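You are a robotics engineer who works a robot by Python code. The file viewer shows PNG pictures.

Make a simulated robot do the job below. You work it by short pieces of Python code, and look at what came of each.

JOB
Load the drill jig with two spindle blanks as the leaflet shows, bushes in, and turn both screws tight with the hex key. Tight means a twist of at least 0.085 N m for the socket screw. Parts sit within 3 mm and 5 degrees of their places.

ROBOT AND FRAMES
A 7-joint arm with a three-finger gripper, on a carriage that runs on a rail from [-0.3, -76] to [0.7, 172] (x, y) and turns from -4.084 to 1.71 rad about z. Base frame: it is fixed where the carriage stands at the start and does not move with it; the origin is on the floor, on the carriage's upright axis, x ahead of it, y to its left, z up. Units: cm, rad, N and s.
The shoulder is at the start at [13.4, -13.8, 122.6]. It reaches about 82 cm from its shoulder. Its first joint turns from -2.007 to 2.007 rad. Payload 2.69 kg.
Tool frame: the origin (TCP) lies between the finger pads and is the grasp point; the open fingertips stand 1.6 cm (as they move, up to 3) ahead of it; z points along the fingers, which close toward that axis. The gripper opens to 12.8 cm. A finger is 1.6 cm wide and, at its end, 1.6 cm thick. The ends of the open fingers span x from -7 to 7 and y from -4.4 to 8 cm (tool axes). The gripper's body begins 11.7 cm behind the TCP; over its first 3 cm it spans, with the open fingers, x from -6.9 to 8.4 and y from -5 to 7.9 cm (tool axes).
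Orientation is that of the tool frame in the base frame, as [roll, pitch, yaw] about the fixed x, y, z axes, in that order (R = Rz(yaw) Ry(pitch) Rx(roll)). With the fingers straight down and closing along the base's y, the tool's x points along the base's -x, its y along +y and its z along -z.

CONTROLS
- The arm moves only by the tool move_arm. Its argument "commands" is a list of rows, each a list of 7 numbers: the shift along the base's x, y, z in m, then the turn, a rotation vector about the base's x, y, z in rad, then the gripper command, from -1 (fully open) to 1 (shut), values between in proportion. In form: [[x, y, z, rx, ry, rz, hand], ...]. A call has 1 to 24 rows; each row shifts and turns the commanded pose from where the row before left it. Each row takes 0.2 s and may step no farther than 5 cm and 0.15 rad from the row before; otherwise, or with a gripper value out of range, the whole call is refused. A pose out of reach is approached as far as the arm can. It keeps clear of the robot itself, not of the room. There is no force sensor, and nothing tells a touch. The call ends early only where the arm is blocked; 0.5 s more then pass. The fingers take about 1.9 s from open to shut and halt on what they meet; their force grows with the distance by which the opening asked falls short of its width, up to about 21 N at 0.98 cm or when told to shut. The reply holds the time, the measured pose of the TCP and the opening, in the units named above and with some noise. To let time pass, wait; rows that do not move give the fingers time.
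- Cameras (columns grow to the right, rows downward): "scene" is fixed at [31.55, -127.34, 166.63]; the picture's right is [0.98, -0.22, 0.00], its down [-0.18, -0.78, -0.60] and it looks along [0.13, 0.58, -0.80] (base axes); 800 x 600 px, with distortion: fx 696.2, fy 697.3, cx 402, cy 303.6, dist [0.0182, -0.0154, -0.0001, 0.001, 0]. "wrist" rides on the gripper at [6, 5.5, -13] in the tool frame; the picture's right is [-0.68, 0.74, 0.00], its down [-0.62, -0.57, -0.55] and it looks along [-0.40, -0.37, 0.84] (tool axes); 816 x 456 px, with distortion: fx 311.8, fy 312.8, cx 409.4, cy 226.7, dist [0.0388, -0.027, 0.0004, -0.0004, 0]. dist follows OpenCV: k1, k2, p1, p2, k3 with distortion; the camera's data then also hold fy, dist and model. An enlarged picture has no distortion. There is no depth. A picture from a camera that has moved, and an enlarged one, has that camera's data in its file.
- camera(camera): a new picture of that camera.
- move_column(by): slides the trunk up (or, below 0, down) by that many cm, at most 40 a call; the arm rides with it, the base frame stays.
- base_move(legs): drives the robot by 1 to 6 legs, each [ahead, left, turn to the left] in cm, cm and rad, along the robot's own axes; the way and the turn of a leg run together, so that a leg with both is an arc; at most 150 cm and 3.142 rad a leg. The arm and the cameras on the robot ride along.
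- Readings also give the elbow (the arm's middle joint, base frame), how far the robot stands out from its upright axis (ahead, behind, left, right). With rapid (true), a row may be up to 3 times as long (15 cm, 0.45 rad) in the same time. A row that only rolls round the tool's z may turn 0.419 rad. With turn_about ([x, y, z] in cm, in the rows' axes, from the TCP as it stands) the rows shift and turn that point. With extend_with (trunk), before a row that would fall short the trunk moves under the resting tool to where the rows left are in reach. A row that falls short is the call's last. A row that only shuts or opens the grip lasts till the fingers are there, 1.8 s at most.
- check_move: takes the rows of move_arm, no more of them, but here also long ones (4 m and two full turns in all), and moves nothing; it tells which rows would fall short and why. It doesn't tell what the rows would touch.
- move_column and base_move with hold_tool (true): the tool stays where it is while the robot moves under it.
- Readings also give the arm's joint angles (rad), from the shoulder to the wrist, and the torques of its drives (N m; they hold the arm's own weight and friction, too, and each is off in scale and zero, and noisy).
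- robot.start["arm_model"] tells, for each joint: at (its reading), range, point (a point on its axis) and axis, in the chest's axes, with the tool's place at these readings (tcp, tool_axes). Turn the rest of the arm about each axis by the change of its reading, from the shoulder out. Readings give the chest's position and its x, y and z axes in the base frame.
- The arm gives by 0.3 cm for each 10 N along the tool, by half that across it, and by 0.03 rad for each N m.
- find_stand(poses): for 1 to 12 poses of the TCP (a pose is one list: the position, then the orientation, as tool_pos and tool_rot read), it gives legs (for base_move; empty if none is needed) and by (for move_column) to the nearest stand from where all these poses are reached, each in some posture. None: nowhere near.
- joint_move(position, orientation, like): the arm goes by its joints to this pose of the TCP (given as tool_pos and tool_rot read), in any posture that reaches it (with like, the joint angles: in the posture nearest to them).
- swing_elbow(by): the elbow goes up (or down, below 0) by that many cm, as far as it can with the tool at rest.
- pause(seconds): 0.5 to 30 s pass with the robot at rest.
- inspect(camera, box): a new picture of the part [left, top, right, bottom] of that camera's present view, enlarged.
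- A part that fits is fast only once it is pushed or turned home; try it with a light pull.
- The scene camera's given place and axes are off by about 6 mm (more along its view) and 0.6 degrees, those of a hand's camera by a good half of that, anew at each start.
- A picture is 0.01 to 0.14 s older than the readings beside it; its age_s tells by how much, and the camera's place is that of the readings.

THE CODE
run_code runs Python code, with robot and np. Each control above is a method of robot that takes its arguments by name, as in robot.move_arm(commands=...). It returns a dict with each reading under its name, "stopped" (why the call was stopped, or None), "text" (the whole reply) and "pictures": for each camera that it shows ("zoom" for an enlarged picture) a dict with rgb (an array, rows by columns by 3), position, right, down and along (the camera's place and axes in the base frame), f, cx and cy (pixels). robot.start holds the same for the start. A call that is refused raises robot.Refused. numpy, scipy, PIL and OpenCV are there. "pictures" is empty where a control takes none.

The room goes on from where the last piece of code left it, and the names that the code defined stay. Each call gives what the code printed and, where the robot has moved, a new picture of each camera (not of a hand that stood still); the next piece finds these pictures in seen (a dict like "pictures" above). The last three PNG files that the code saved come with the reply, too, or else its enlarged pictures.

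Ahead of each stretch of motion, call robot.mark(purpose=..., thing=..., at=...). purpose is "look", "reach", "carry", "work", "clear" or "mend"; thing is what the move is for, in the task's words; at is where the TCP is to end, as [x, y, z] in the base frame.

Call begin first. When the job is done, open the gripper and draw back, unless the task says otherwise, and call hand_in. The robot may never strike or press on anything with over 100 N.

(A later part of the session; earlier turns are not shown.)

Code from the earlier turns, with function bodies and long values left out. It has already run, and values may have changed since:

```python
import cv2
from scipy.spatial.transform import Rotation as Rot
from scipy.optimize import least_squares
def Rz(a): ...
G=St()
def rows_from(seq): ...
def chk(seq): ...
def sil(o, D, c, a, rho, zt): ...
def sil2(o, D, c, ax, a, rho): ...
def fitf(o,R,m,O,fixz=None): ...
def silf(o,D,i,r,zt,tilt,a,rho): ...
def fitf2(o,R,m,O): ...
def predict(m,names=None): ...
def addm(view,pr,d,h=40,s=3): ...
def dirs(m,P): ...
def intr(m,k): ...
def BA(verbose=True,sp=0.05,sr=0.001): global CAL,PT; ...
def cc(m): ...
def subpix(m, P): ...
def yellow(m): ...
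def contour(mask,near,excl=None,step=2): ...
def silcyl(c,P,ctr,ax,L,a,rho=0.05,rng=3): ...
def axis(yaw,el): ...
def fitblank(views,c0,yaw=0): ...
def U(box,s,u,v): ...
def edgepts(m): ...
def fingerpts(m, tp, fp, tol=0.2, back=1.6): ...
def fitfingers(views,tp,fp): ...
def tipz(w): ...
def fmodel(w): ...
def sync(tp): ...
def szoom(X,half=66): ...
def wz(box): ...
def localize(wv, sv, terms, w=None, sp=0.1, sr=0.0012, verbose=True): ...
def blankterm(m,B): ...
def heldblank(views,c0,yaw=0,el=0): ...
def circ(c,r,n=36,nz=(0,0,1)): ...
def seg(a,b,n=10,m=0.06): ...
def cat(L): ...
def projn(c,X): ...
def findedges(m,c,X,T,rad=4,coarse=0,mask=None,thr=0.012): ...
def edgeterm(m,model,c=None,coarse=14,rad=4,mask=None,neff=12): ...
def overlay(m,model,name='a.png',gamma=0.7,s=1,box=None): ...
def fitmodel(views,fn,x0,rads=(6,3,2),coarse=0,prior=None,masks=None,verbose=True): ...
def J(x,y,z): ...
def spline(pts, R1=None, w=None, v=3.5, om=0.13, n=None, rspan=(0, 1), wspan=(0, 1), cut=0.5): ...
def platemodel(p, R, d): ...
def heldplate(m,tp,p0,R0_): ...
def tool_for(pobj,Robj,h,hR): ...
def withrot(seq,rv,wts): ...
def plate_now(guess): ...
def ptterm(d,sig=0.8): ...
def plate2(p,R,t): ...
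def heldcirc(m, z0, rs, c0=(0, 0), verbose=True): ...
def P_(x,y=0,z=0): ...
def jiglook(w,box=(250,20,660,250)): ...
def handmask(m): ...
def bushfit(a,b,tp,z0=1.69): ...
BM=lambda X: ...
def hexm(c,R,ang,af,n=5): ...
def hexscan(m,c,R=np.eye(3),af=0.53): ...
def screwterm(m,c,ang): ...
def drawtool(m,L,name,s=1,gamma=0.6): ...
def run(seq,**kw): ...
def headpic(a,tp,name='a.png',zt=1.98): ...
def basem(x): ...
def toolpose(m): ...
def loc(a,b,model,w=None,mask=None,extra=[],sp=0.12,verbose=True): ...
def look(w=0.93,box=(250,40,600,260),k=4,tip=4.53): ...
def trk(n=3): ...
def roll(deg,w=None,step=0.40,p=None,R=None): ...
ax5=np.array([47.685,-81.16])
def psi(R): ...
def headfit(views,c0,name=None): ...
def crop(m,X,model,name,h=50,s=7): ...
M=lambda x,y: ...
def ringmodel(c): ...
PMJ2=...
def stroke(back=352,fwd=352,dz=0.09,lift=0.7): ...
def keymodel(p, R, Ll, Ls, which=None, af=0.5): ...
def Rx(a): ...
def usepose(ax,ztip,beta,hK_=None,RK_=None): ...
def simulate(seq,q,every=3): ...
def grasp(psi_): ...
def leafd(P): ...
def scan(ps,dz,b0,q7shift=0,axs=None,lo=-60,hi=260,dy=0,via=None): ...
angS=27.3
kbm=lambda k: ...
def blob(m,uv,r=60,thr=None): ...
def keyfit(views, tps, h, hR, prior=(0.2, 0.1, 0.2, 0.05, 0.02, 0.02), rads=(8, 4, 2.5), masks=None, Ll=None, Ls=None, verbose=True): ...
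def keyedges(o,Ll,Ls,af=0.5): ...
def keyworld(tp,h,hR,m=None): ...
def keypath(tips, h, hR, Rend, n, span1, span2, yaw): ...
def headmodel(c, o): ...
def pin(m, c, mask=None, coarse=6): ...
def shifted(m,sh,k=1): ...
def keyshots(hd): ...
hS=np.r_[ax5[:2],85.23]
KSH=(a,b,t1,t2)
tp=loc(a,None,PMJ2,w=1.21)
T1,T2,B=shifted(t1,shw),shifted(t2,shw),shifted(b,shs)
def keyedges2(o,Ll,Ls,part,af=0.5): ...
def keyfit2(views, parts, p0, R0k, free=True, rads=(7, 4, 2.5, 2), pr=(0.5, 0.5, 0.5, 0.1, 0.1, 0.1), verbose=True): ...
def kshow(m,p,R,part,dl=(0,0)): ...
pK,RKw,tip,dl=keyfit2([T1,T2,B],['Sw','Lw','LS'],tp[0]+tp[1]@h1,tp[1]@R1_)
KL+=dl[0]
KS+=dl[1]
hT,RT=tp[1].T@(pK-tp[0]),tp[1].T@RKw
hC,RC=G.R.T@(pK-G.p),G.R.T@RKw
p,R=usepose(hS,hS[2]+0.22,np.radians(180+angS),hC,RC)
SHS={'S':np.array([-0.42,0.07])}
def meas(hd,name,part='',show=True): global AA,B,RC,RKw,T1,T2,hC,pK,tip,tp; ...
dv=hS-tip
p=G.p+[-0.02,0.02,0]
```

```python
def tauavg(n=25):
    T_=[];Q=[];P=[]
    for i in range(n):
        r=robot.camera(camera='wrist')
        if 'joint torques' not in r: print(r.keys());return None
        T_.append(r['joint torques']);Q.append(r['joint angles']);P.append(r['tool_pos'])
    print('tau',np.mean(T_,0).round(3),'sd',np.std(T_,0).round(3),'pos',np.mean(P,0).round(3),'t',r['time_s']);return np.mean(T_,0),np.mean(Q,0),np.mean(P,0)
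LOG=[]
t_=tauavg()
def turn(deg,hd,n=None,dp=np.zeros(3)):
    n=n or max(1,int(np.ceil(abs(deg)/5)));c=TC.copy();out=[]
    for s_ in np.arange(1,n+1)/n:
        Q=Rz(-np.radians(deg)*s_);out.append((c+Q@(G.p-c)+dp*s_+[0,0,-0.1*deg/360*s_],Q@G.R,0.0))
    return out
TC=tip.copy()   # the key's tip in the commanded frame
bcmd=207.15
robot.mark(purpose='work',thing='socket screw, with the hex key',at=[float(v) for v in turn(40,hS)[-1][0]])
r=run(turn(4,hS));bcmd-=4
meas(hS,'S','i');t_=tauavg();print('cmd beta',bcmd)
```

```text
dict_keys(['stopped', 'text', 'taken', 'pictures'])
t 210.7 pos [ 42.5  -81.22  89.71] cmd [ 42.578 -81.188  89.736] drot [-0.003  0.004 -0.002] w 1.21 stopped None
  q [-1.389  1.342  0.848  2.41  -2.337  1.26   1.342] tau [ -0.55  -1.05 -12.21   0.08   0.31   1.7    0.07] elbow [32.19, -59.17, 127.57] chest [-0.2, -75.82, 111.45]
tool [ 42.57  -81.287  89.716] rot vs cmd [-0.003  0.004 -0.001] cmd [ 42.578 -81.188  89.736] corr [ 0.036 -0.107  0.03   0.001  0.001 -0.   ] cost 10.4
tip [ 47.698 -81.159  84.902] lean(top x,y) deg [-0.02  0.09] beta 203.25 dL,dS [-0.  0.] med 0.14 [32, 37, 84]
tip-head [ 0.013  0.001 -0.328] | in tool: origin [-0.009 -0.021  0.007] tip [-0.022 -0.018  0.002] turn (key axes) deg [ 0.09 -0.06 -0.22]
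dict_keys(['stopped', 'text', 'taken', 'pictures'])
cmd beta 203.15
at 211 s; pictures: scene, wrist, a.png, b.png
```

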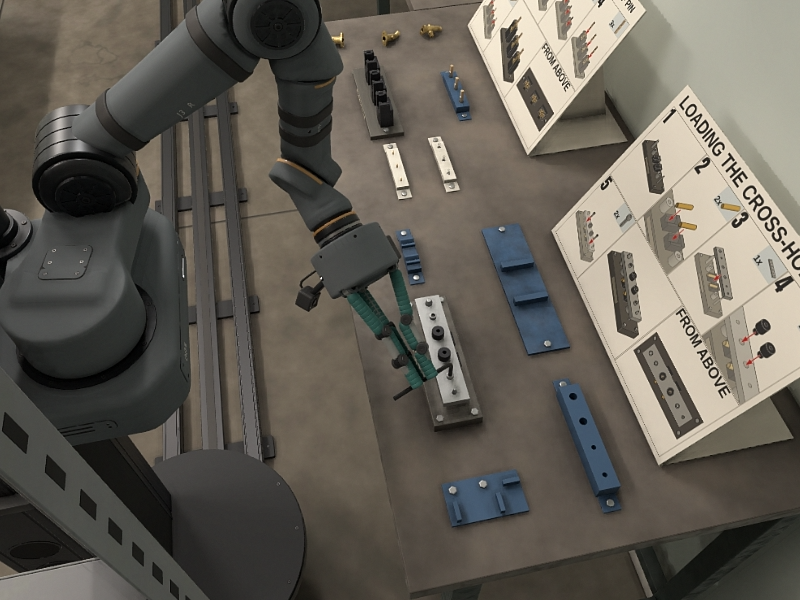

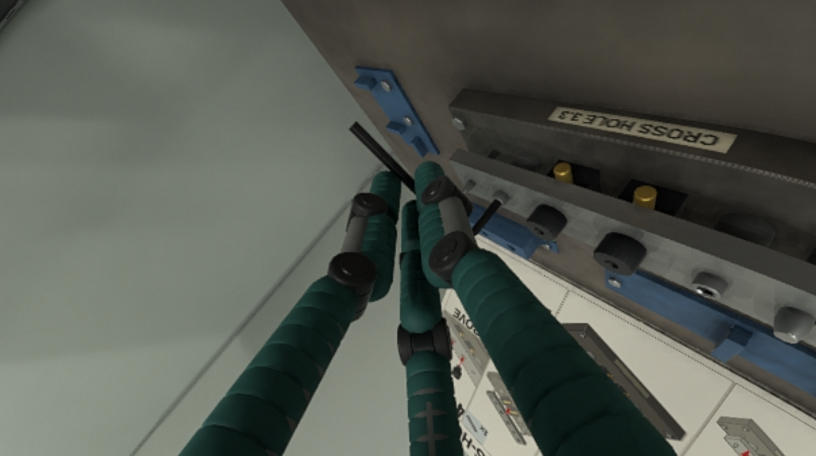

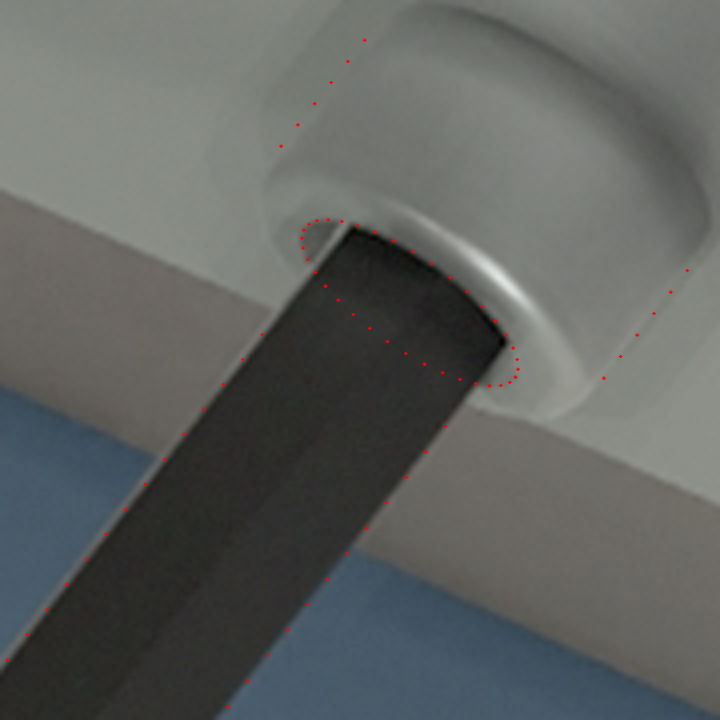

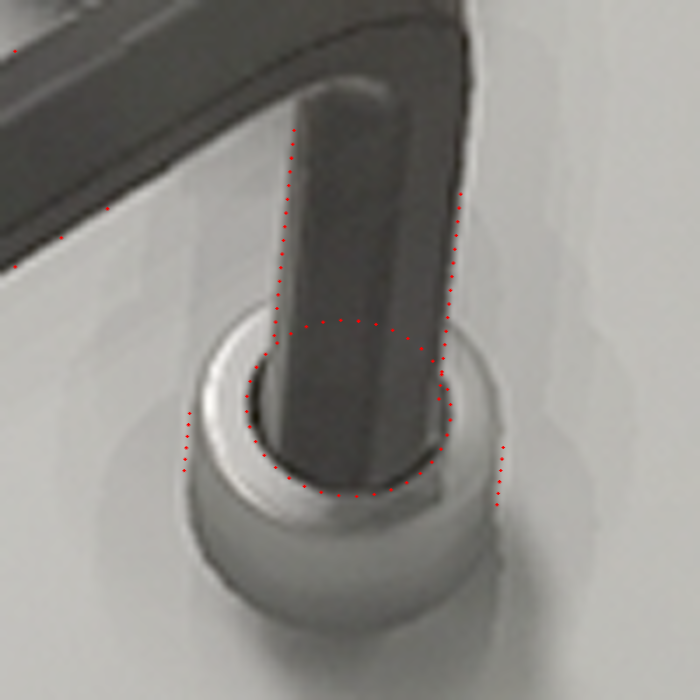

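```python
import io,contextlib
def kstate(hd,name):
    with contextlib.redirect_stdout(io.StringIO()): meas(hd,name,'i',show=False)
    be=np.degrees(np.arctan2(-RKw[1,0],-RKw[0,0]))%360;rv=np.degrees(Rot.from_matrix(RT.T@tp[1].T@RKw).as_rotvec())
    gp=tp[1].T@(pK+RKw@[-4.77,0,0]-tp[0])-(hT+RT@[-4.77,0,0]);err=G.R.T@(tp[0]-G.p);er=np.degrees(Rot.from_matrix(tp[1]@G.R.T).as_rotvec())
    d=dict(bcmd=bcmd,be=be,rv=rv,gp=gp,err=err,er=er,tip=tip-hd,lean=np.degrees(-RKw[:2,1]),tau=np.array(G.last['joint torques']),q=np.array(G.last['joint angles']),tp=tp,w=G.last['grip_width']);LOG.append(d)
    print('cmd %.1f key %.2f lag %.2f'%(bcmd,be,be-bcmd),'inhand rot',rv.round(2),'slip',gp.round(3),'tool err',err.round(2),er.round(2),'tip',(tip-hd).round(2),'lean',d['lean'].round(1),'w',d['w'],'tau',d['tau']);return d
def quiet(seq):
    with contextlib.redirect_stdout(io.StringIO()): r=run(seq)
    if r['stopped']: print('STOPPED',r['stopped'])
    return r
d=kstate(hS,'S')
for i in range(6):
    r=quiet(turn(4,hS));bcmd-=4;d=kstate(hS,'S')
    if r['stopped'] or d['be']-bcmd>0.7 or np.abs(d['rv']).max()>0.9 or np.abs(d['gp']).max()>0.06 or d['tip'][2]>-0.22: break
meas(hS,'S','i')
```

```text
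cmd 203.2 key 203.26 lag 0.11 inhand rot [ 0.07 -0.07 -0.22] slip [-0.009 -0.008  0.021] tool err [ 0.05 -0.03  0.09] [-0.19  0.25 -0.05] tip [ 0.01 -0.   -0.33] lean [-0.   0.1] w 1.21 tau [ -0.55  -1.05 -12.21   0.08   0.31   1.7    0.07]
cmd 199.2 key 199.30 lag 0.15 inhand rot [-0.65 -0.01 -0.2 ] slip [-0.039 -0.02   0.026] tool err [ 0.13 -0.04  0.06] [-0.    0.01  0.05] tip [ 0.   -0.04 -0.28] lean [-0.5  0.6] w 1.21 tau [ -0.48  -1.42 -12.83  -0.73   0.21   1.64   0.07]
cmd 195.2 key 195.34 lag 0.19 inhand rot [-0.18 -0.08 -0.11] slip [-0.014 -0.008  0.008] tool err [ 0.08 -0.03  0.09] [-0.07 -0.04  0.03] tip [ 0.01 -0.   -0.31] lean [-0.3  0.3] w 1.21 tau [ -1.    -0.85 -14.1   -0.59   0.17   1.7    0.08]
cmd 191.2 key 191.56 lag 0.41 inhand rot [-0.19  0.18 -0.08] slip [-0.001 -0.001 -0.016] tool err [ 0.07 -0.05  0.11] [-0.11  0.1   0.5 ] tip [ 0.01  0.01 -0.31] lean [-0.1  0.4] w 1.21 tau [ -0.87  -1.35 -13.61  -0.15   0.15   1.57   0.08]
cmd 187.2 key 187.35 lag 0.20 inhand rot [-0.42 -0.13 -0.05] slip [-0.001  0.005 -0.014] tool err [ 0.06 -0.04  0.11] [ 0.03  0.03 -0.02] tip [ 0.    0.   -0.33] lean [-0.2  0.5] w 1.21 tau [ -1.06  -0.8  -13.88  -0.73   0.04   1.55   0.14]
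cmd 183.2 key 183.86 lag 0.71 inhand rot [ 0.08 -0.2  -0.16] slip [-0.005 -0.007  0.016] tool err [ 0.08 -0.07  0.12] [0.07 0.21 0.42] tip [-0.    0.03 -0.32] lean [-0.  -0.1] w 1.21 tau [ -1.38  -1.1  -13.35  -0.94   0.11   1.46   0.08]
tool [ 42.805 -79.568  89.727] rot vs cmd [0.001 0.004 0.007] cmd [ 42.878 -79.432  89.731] corr [-0.027 -0.194  0.133 -0.     0.001 -0.   ] cost 9.7
tip [ 47.681 -81.132  84.911] lean(top x,y) deg [-0.01 -0.13] beta 183.85 dL,dS [0. 0.] med 0.17 [32, 38, 87]
tip-head [-0.004  0.028 -0.319] | in tool: origin [-0.005 -0.009 -0.002] tip [-0.014 -0.005 -0.01 ] turn (key axes) deg [ 0.16 -0.18 -0.15]
at 214 s; pictures: scene, wrist, a.png, b.png
```

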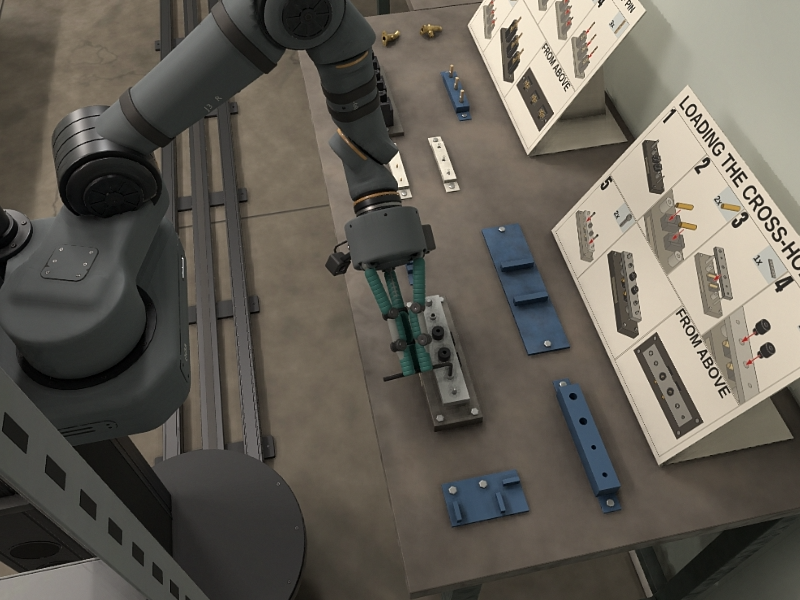

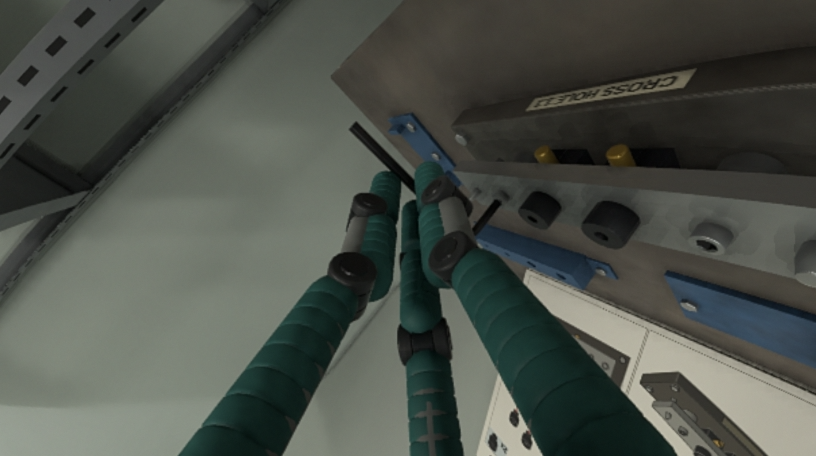

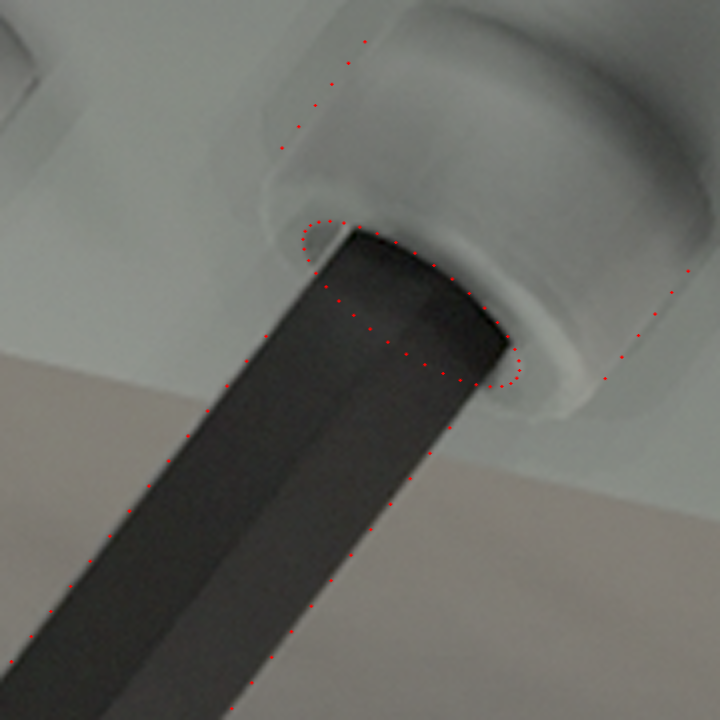

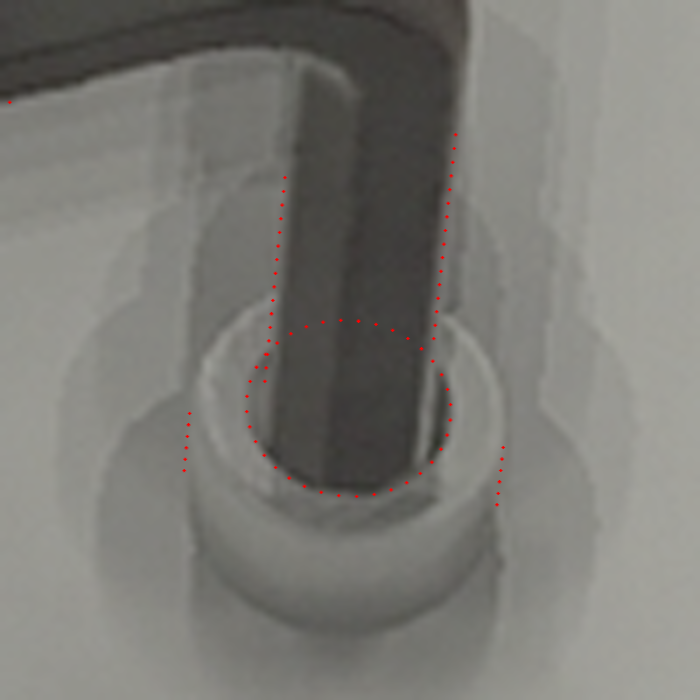

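```python
def kpix(t1,t2):
    # the key's outline in the wrist picture alone: offsets in px across each arm, near and far along it
    out=[]
    for m,part in ((t1,'Swi'),(t2,'Lw')):
        base={k:v for k,v in m.items() if k in('rgb','_g','_m')};c=dict(RAW[part]);c.update(base)
        XL,TL,tag=keyedges2(RT.T@(c['position']-hT),KL,KS,part);X,T_=hT+XL@RT.T,TL@RT.T
        ok,P,N=findedges(c,c,X,T_,10,0,None);e=np.sum((P-projn(c,X))*N,1);s_=XL[:,1] if part[0]=='S' else XL[:,0];k=ok&(tag==0)
        s0=(s_-s_[tag==0].min())/np.ptp(s_[tag==0]);sd=np.sign(XL[:,2 if part[0]=='L' else 0]-np.median(XL[tag==0][:,2 if part[0]=='L' else 0]))
        A=np.c_[1-s0,s0,sd][k];out+=list(least_squares(lambda x:A@x-e[k],np.zeros(3),loss='cauchy',f_scale=0.4).x[:2])
    return np.array(out)
RAW={}
for part,m in (('Swi',KSH[2]),('Lw',KSH[3])):
    c=cc({k:v for k,v in m.items() if k not in('fit',)});c=dict(c);Rc=CAL['hR'];c.update(position=CAL['hp'],right=Rc[:,0],down=Rc[:,1],along=Rc[:,2]);RAW[part]=c
PX0=kpix(KSH[2],KSH[3]);print(PX0,kpix(T1,T2)-PX0)
def kstep(deg,hd,name):
    global bcmd
    r=quiet(turn(deg,hd));bcmd-=deg;d=kstate(hd,name);d['px']=kpix(T1,T2)-PX0;print('     px short arm (top,tip) long arm (end,grip)',d['px'].round(2));d['stop']=r['stopped'];return d
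for i in range(6):
    d=kstep(5,hS,'S')
    if d['stop'] or d['be']-bcmd>1.2 or np.abs(d['px']).max()>3 or d['tip'][2]>-0.22: break
meas(hS,'S','i')
```

```text
[ 2.434  2.086 -1.105 -1.519] [-1.466 -1.467 -1.37  -0.338]
cmd 178.2 key 178.46 lag 0.31 inhand rot [ 0.   -0.23 -0.22] slip [-0.009 -0.008  0.012] tool err [ 0.06 -0.04  0.08] [-0.18  0.19 -0.01] tip [ 0.01  0.01 -0.31] lean [-0.1  0.3] w 1.21 tau [ -1.03  -0.72 -14.03  -0.9    0.03   1.3    0.06]
     px short arm (top,tip) long arm (end,grip) [-2.16 -2.   -1.36 -0.33]
cmd 173.2 key 173.65 lag 0.50 inhand rot [-0.09 -0.2  -0.39] slip [-0.01  -0.018  0.019] tool err [ 0.09 -0.04  0.11] [0.03 0.05 0.22] tip [ 0.02  0.01 -0.29] lean [-0.4  0.2] w 1.21 tau [ -1.48  -0.88 -14.36  -0.94  -0.05   1.     0.04]
     px short arm (top,tip) long arm (end,grip) [-1.87 -1.74 -1.74 -0.5 ]
cmd 168.2 key 168.98 lag 0.83 inhand rot [ 0.18 -0.72 -0.52] slip [-0.012 -0.022  0.053] tool err [ 0.08 -0.03  0.09] [-0.15  0.22  0.02] tip [ 0.01  0.02 -0.3 ] lean [-0.4  0.2] w 1.21 tau [ -1.31  -0.84 -14.58  -0.78   0.02   1.23   0.09]
     px short arm (top,tip) long arm (end,grip) [-3.39 -3.67 -2.74 -0.92]
tool [ 43.389 -78.321  89.707] rot vs cmd [-0.003  0.004  0.   ] cmd [ 43.489 -78.24   89.727] corr [-0.093 -0.062  0.118 -0.    -0.    -0.   ] cost 9.1
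tip [ 47.7   -81.147  84.93 ] lean(top x,y) deg [-0.38  0.28] beta 168.97 dL,dS [0. 0.] med 0.15 [32, 39, 86]
tip-head [ 0.015  0.013 -0.3  ] | in tool: origin [-0.011 -0.029 -0.024] tip [-0.042 -0.026 -0.029] turn (key axes) deg [ 0.1  -0.71 -0.54]
at 215 s; pictures: scene, wrist, a.png, b.png
```

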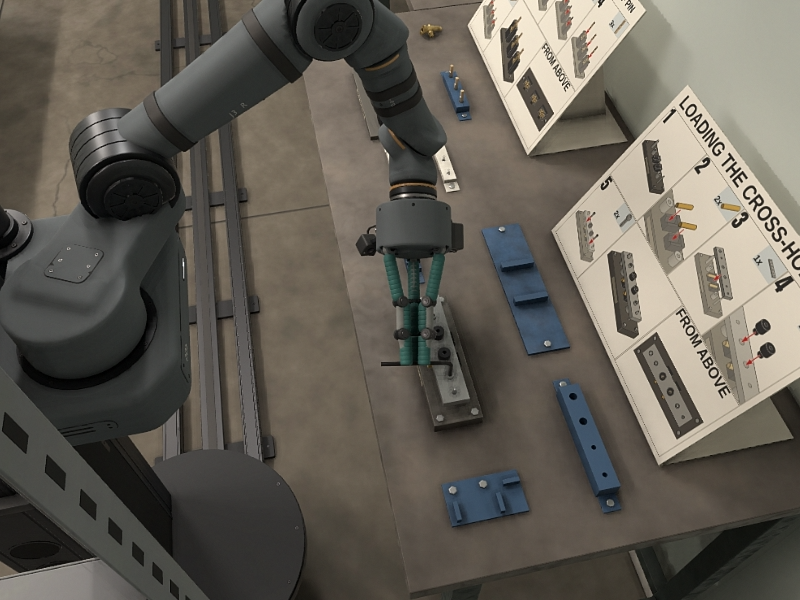

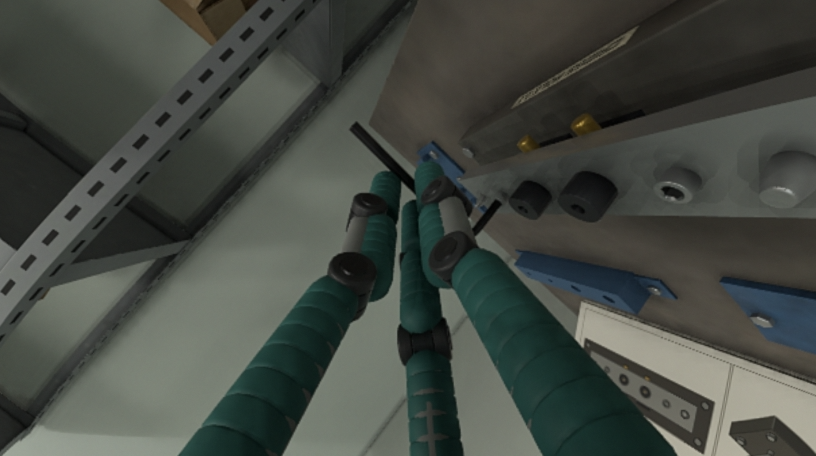

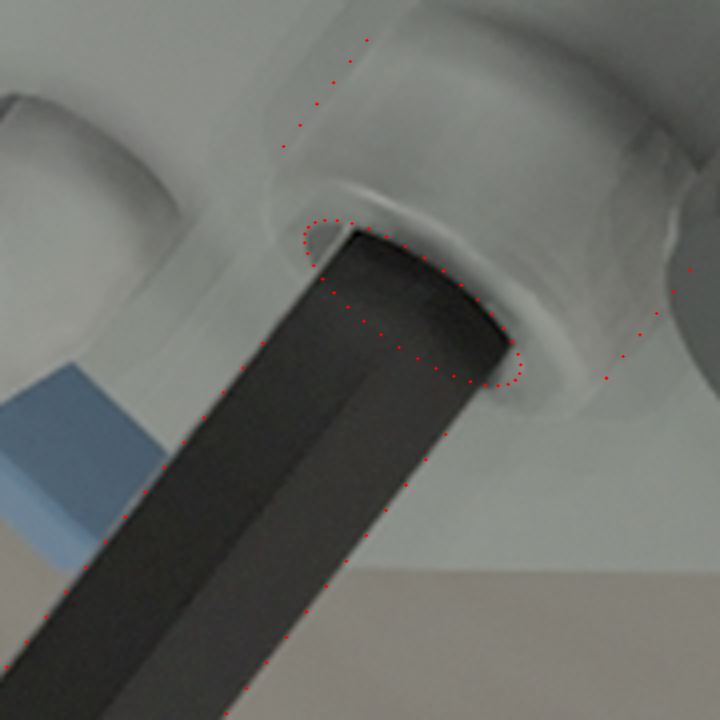

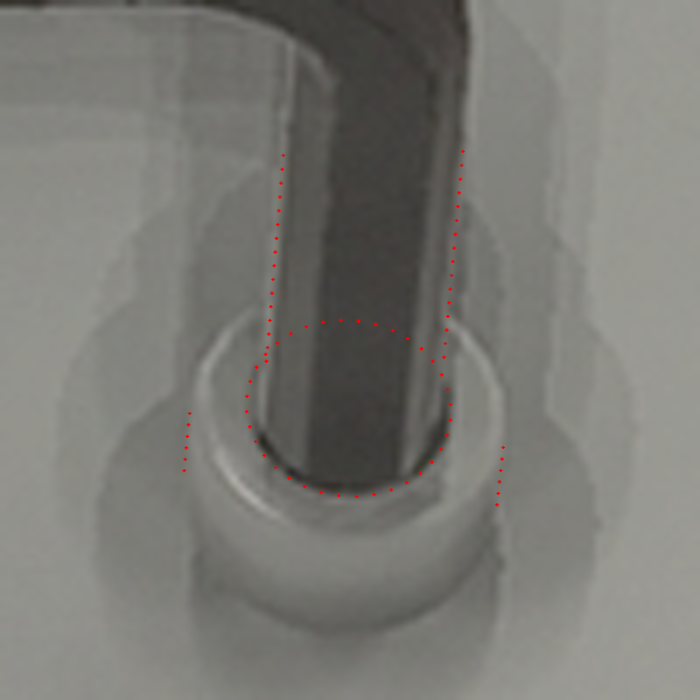

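```python
for i in range(4):
    d=kstep(3,hS,'S')
    if d['stop'] or d['be']-bcmd>2.0 or np.abs(d['gp']).max()>0.11 or d['tip'][2]>-0.22: break
meas(hS,'S','i')
```

```text
cmd 165.2 key 165.84 lag 0.69 inhand rot [ 0.04 -0.68 -0.46] slip [-0.009 -0.013  0.037] tool err [ 0.09 -0.02  0.1 ] [-0.15  0.03 -0.08] tip [ 0.02  0.02 -0.31] lean [-0.5  0.3] w 1.21 tau [ -1.45  -1.39 -14.76  -1.79  -0.03   0.69   0.08]
     px short arm (top,tip) long arm (end,grip) [-3.45 -3.76 -2.85 -0.97]
cmd 162.2 key 163.08 lag 0.93 inhand rot [-0.64 -0.57 -0.17] slip [-0.015 -0.006  0.022] tool err [ 0.08 -0.06  0.11] [0.04 0.04 0.27] tip [ 0.02  0.01 -0.31] lean [0.  0.8] w 1.25 tau [ -1.28  -1.21 -15.05  -1.31   0.08   1.15   0.13]
     px short arm (top,tip) long arm (end,grip) [-2.54 -2.03 -0.95 -0.49]
cmd 159.2 key 160.12 lag 0.97 inhand rot [-0.74 -0.87 -0.35] slip [-0.003 -0.013  0.047] tool err [ 0.06 -0.05  0.08] [0.09 0.14 0.  ] tip [ 0.02  0.01 -0.31] lean [0.  0.8] w 1.25 tau [ -1.22  -1.67 -14.83  -1.89   0.03   0.77   0.01]
     px short arm (top,tip) long arm (end,grip) [-1.94 -1.37 -1.53 -0.76]
cmd 156.2 key 157.36 lag 1.21 inhand rot [-0.64 -0.79 -0.13] slip [-0.007 -0.009  0.048] tool err [ 0.08 -0.05  0.08] [0.01 0.09 0.34] tip [ 0.02  0.04 -0.33] lean [0.2 0.8] w 1.25 tau [ -2.11  -1.4  -16.04  -2.12  -0.31   0.42   0.15]
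     px short arm (top,tip) long arm (end,grip) [-1.59 -0.75 -0.85 -0.48]
tool [ 44.078 -77.48   89.722] rot vs cmd [0.    0.002 0.006] cmd [ 44.188 -77.426  89.723] corr [ 0.039 -0.057  0.249  0.     0.001 -0.001] cost 10.0
tip [ 47.702 -81.126  84.904] lean(top x,y) deg [0.21 0.79] beta 157.36 dL,dS [-0. -0.] med 0.18 [32, 39, 88]
tip-head [ 0.017  0.034 -0.326] | in tool: origin [-0.006  0.016 -0.015] tip [-0.015 -0.004  0.019] turn (key axes) deg [-0.68 -0.79 -0.14]
at 217 s; pictures: scene, wrist, a.png, b.png
```

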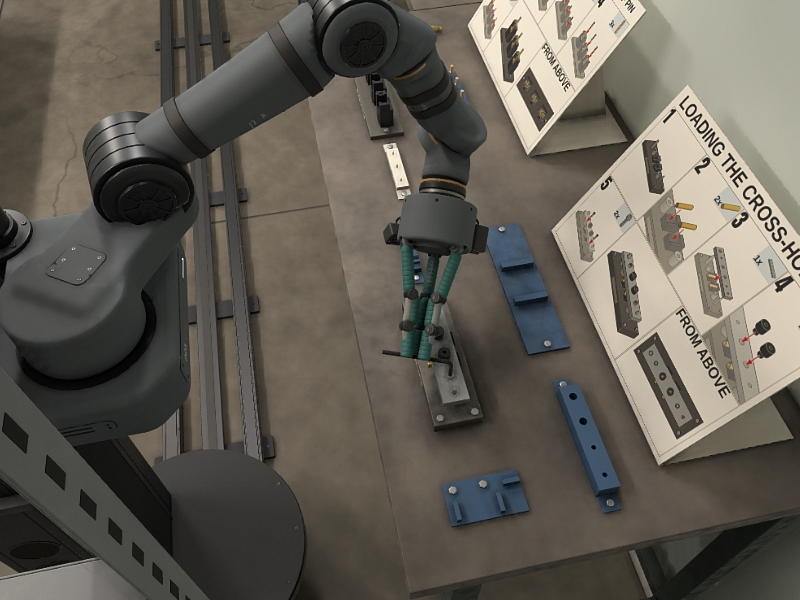

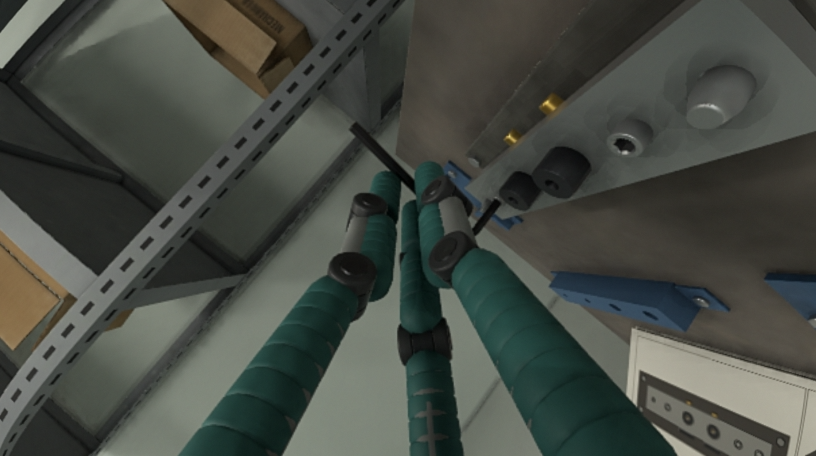

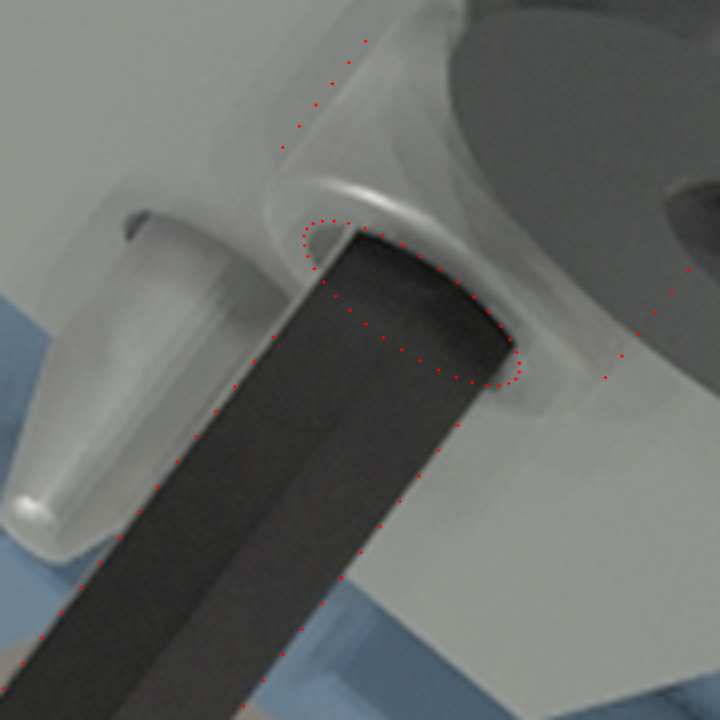

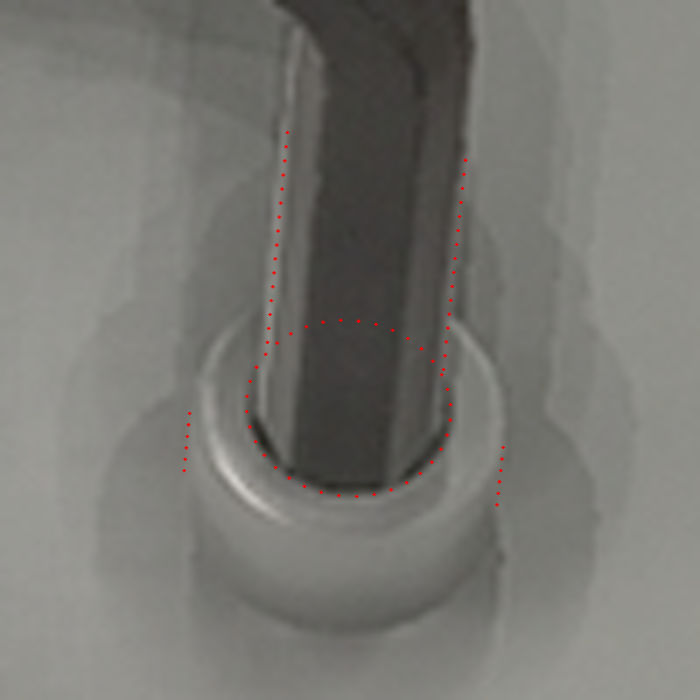

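```python
chk(turn(40,hS))
for i in range(5):
    d=kstep(4,hS,'S')
    if d['stop'] or d['be']-bcmd>2.4 or np.abs(d['gp']).max()>0.11 or d['tip'][2]>-0.22: break
meas(hS,'S','i')
```

```text
every row is in reach
cmd 152.2 key 152.63 lag 0.48 inhand rot [-2.5  -0.43 -0.32] slip [ 0.001  0.009 -0.054] tool err [ 0.   -0.03  0.14] [-0.18  0.21 -0.04] tip [ 0.02 -0.11 -0.31] lean [1.1 2.7] w 1.25 tau [ -1.86  -1.55 -16.36  -2.05  -0.3    0.32   0.08]
     px short arm (top,tip) long arm (end,grip) [-1.39 -0.57 -0.96 -0.76]
cmd 148.2 key 149.06 lag 0.91 inhand rot [-1.97 -0.65 -0.38] slip [-0.034 -0.02   0.031] tool err [ 0.05 -0.07  0.1 ] [ 0.31 -0.01  0.17] tip [ 0.02 -0.08 -0.29] lean [0.7 1.7] w 1.25 tau [ -0.88  -1.65 -16.51  -1.75  -0.11   0.87   0.08]
     px short arm (top,tip) long arm (end,grip) [-1.74 -0.75 -0.73 -0.39]
cmd 144.2 key 145.11 lag 0.96 inhand rot [-1.83 -0.58 -0.5 ] slip [-0.034 -0.016  0.022] tool err [ 0.05 -0.07  0.11] [0.26 0.16 0.29] tip [ 0.02 -0.08 -0.3 ] lean [0.8 1.7] w 1.25 tau [ -1.41  -1.47 -16.41  -2.55  -0.02   0.91   0.14]
     px short arm (top,tip) long arm (end,grip) [-2.44 -1.76 -2.2  -0.61]
cmd 140.2 key 141.25 lag 1.10 inhand rot [-2.01 -0.77 -0.4 ] slip [-0.032 -0.015  0.027] tool err [ 0.06 -0.06  0.1 ] [0.13 0.09 0.24] tip [ 0.01 -0.07 -0.3 ] lean [1.1 1.8] w 1.25 tau [ -1.72  -1.29 -16.73  -2.3   -0.01   0.7    0.16]
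     px short arm (top,tip) long arm (end,grip) [-2.37 -1.42 -1.24 -0.59]
cmd 136.2 key 137.38 lag 1.23 inhand rot [-1.27 -1.05 -0.36] slip [-0.007 -0.017  0.041] tool err [ 0.06 -0.05  0.09] [0.08 0.09 0.1 ] tip [ 0.02 -0.01 -0.3 ] lean [0.7 1.2] w 1.25 tau [ -1.44  -1.12 -16.96  -2.09  -0.04   0.61   0.15]
     px short arm (top,tip) long arm (end,grip) [-2.31 -1.23 -0.7  -0.56]
tool [ 45.566 -76.48   89.719] rot vs cmd [0.001 0.002 0.002] cmd [ 45.677 -76.447  89.718] corr [-0.03  -0.076  0.093  0.003  0.001  0.001] cost 8.1
tip [ 47.705 -81.171  84.927] lean(top x,y) deg [0.73 1.24] beta 137.39 dL,dS [0. 0.] med 0.19 [32, 37, 83]
tip-head [ 0.02  -0.011 -0.303] | in tool: origin [-0.006  0.003 -0.049] tip [-0.028 -0.036  0.014] turn (key axes) deg [-1.29 -1.06 -0.36]
at 220 s; pictures: scene, wrist, a.png, b.png
```

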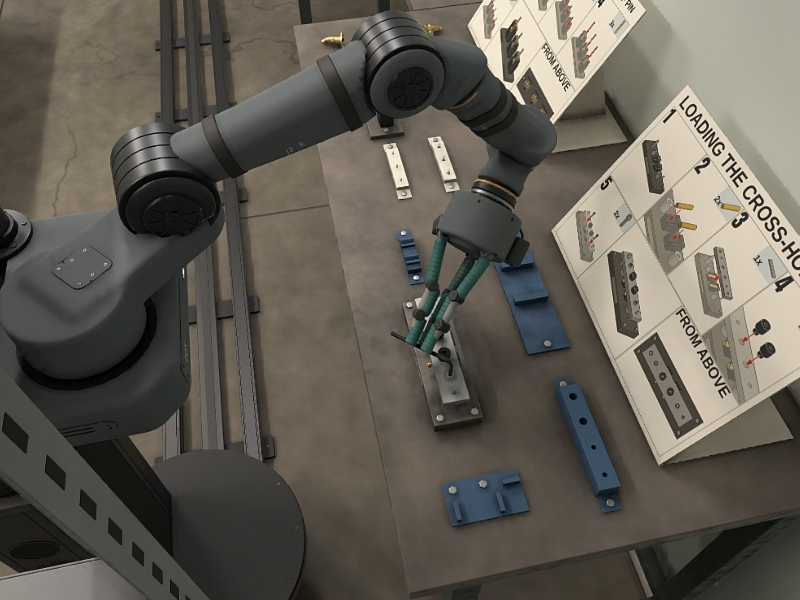

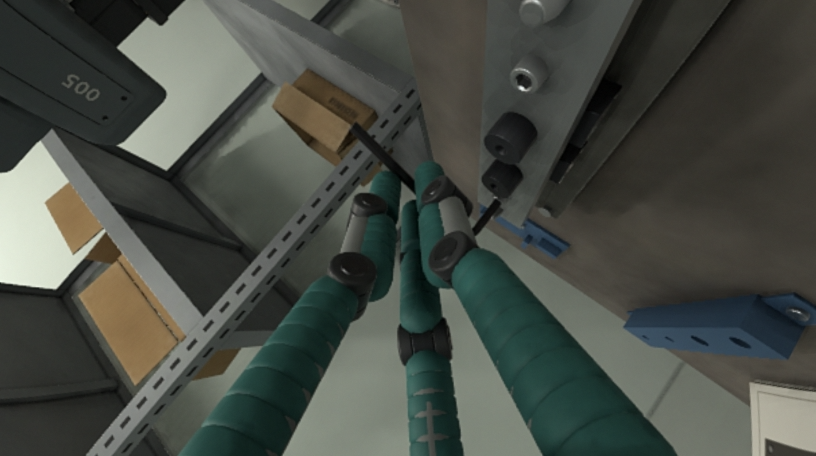

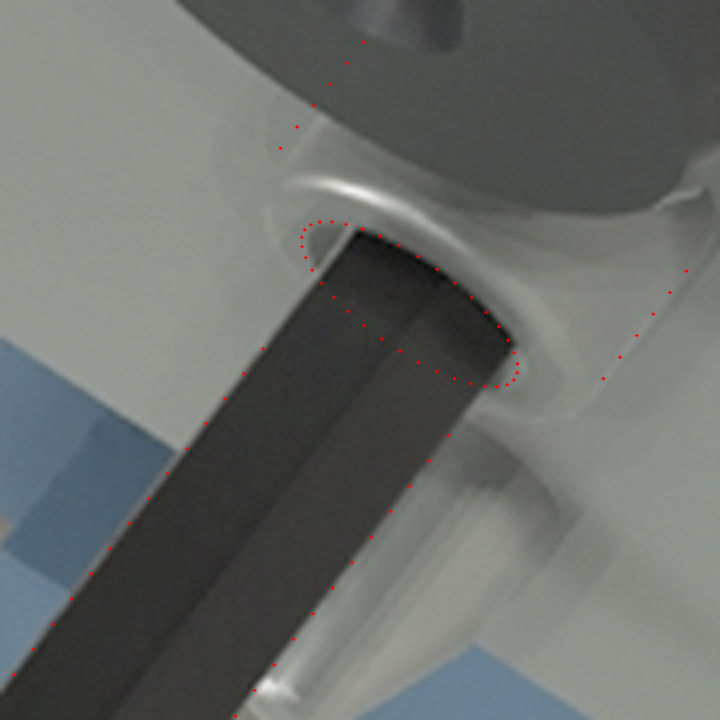

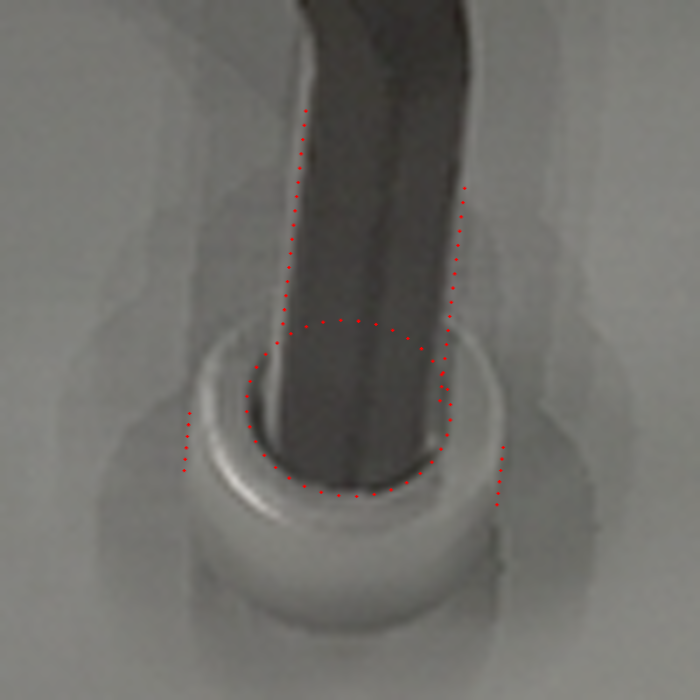

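```python
for dg in (20,30,40,50): print(dg,robot.check_move(commands=rows_from(turn(dg,hS)))['text'])
for i in range(4):
    d=kstep(5,hS,'S')
    if d['stop'] or d['be']-bcmd>2.4 or np.abs(d['px']).max()>5 or d['tip'][2]>-0.22: break
meas(hS,'S','i');print(G.last['joint angles'])
```

```text
20 every row is in reach
30 every row is in reach
40 would fall short: row 8 (row 8: joint 6 at its end (1 is at the shoulder); short by 0.6 cm and 0.087 rad; no clear posture reaches the last pose from here; it does with the tool turned by [0.122, -0.175, -0.157] rad about the base axes; with extend_with the robot looks for a place from which the rows are in reach)
50 would fall short: row 8, 9, 10 (row 8: joint 6 at its end (1 is at the shoulder); short by 0.6 cm and 0.087 rad; no clear posture reaches the last pose from here; it does with the tool turned by [0.087, -0.192, -0.157] rad about the base axes; with extend_with the robot looks for a place from which the rows are in reach)
cmd 131.2 key 132.46 lag 1.31 inhand rot [-1.23 -1.13 -0.23] slip [-0.006 -0.007  0.036] tool err [ 0.04 -0.06  0.1 ] [0.05 0.18 0.1 ] tip [ 0.02 -0.02 -0.32] lean [1.  1.1] w 1.25 tau [ -1.42  -1.37 -17.32  -2.5   -0.07   0.52   0.18]
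     px short arm (top,tip) long arm (end,grip) [-2.82 -1.97 -0.43 -0.61]
cmd 126.2 key 127.53 lag 1.38 inhand rot [-1.83 -1.08 -0.58] slip [-0.024 -0.013  0.005] tool err [ 0.04 -0.08  0.16] [0.1  0.18 0.2 ] tip [-0.01 -0.09 -0.29] lean [1.3 1.6] w 1.25 tau [ -0.74  -1.47 -17.41  -2.88   0.16   1.06   0.14]
     px short arm (top,tip) long arm (end,grip) [-5.13 -4.73 -1.28 -0.55]
tool [ 46.362 -76.241  89.702] rot vs cmd [0.002 0.003 0.004] cmd [ 46.526 -76.166  89.715] corr [-0.138 -0.041  0.06   0.003  0.    -0.002] cost 10.2
tip [ 47.698 -81.202  84.93 ] lean(top x,y) deg [0.93 1.19] beta 127.65 dL,dS [-0.  0.] med 0.33 [32, 39, 60]
tip-head [ 0.013 -0.042 -0.3  ] | in tool: origin [-0.002  0.009 -0.103] tip [-0.033 -0.03  -0.042] turn (key axes) deg [-1.27 -1.21 -0.52]
[-0.588, 0.48, 1.22, 1.127, -1.203, 2.157, 0.445]
at 221 s; pictures: scene, wrist, a.png, b.png
```

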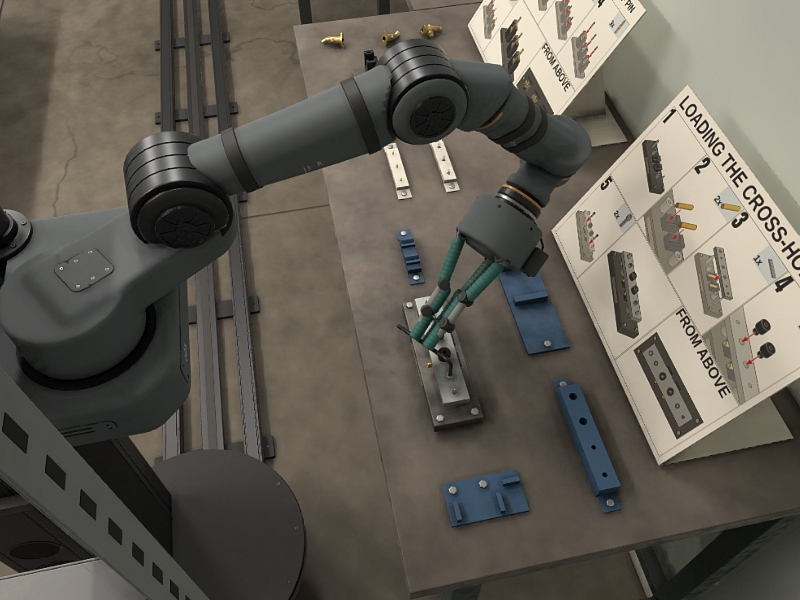

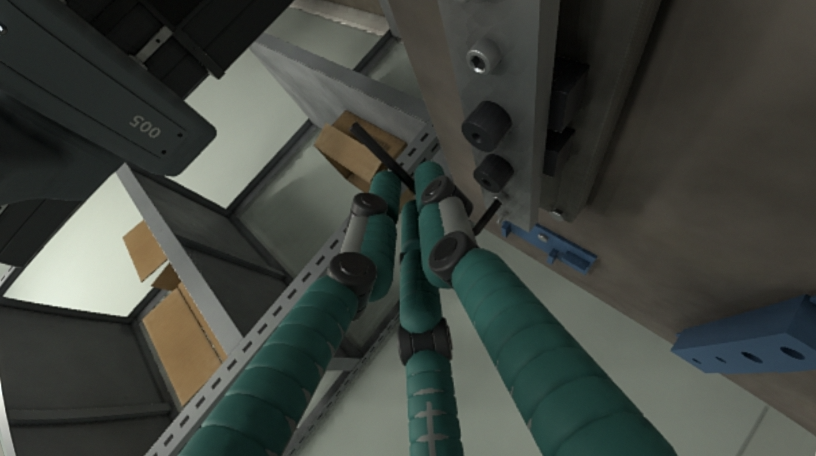

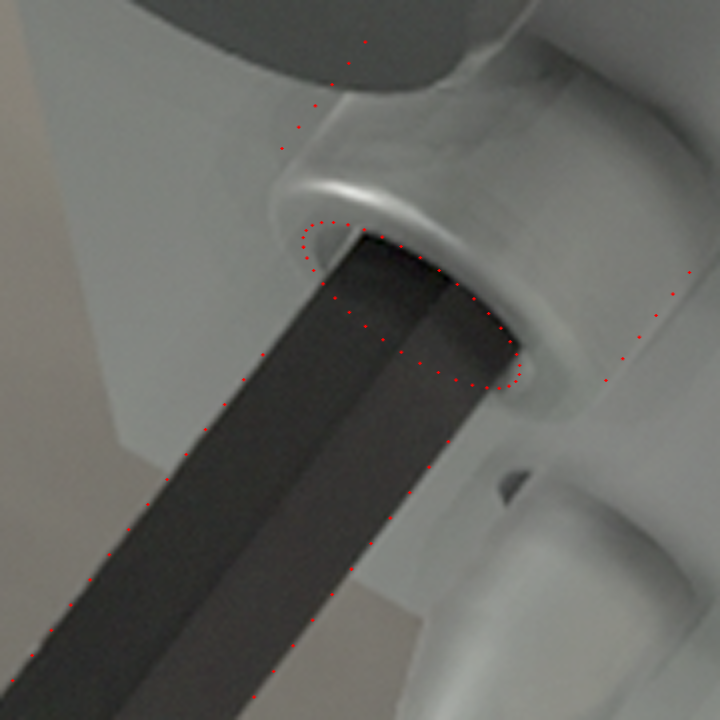

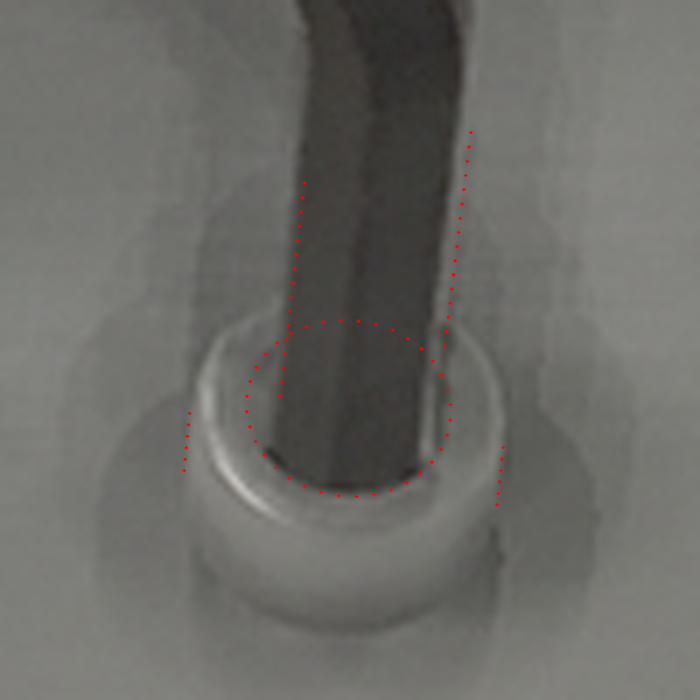

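```python
for i in range(4):
    d=kstep(4,hS,'S')
    if d['stop'] or d['be']-bcmd>2.6 or np.abs(d['px']).max()>8 or d['tip'][2]>-0.22: break
meas(hS,'S','i');print(G.last['joint angles'])
```

```text
cmd 122.2 key 123.60 lag 1.45 inhand rot [-1.1  -1.29 -0.62] slip [-0.011 -0.015  0.035] tool err [ 0.05 -0.07  0.15] [0.06 0.09 0.06] tip [ 0.01 -0.05 -0.31] lean [0.7 1.2] w 1.25 tau [ -1.09  -1.79 -17.88  -3.36   0.05   0.73   0.04]
     px short arm (top,tip) long arm (end,grip) [-5.04 -4.76 -2.43 -0.77]
cmd 118.2 key 119.76 lag 1.61 inhand rot [-0.85 -1.46 -0.53] slip [-0.011 -0.01   0.048] tool err [ 0.05 -0.08  0.15] [0.18 0.   0.06] tip [ 0.02 -0.03 -0.32] lean [0.6 0.8] w 1.25 tau [ -0.64  -1.64 -17.92  -3.27   0.11   0.8    0.08]
     px short arm (top,tip) long arm (end,grip) [-5.37 -5.28 -2.26 -1.45]
cmd 114.2 key 115.86 lag 1.71 inhand rot [-0.19 -1.34 -0.51] slip [-0.011 -0.012  0.055] tool err [ 0.04 -0.09  0.18] [0.24 0.02 0.29] tip [ 0.02 -0.04 -0.34] lean [0.  0.4] w 1.25 tau [ -0.67  -1.58 -18.43  -3.39   0.17   0.8    0.13]
     px short arm (top,tip) long arm (end,grip) [-5.68 -5.52 -2.74 -1.23]
cmd 110.2 key 111.85 lag 1.70 inhand rot [-0.42 -1.41 -0.27] slip [-0.017 -0.011  0.065] tool err [ 0.02 -0.12  0.16] [ 0.4  -0.13  0.2 ] tip [ 0.02 -0.03 -0.34] lean [0.2 0.1] w 1.25 tau [ -1.37  -1.78 -18.76  -3.16   0.23   0.85   0.14]
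     px short arm (top,tip) long arm (end,grip) [-5.38 -4.37 -0.82 -1.06]
tool [ 47.756 -76.082  89.736] rot vs cmd [ 0.007 -0.002  0.004] cmd [ 47.948 -76.033  89.711] corr [-0.058 -0.146  0.07   0.004 -0.     0.   ] cost 9.1
tip [ 47.707 -81.193  84.891] lean(top x,y) deg [0.23 0.1 ] beta 111.87 dL,dS [ 0. -0.] med 0.15 [32, 39, 43]
tip-head [ 0.022 -0.033 -0.339] | in tool: origin [-0.015  0.031 -0.046] tip [-0.032  0.019 -0.026] turn (key axes) deg [-0.41 -1.43 -0.27]
[-0.325, 0.264, 1.326, 0.862, -1.274, 2.529, 0.304]
at 224 s; pictures: scene, wrist, a.png, b.png
```

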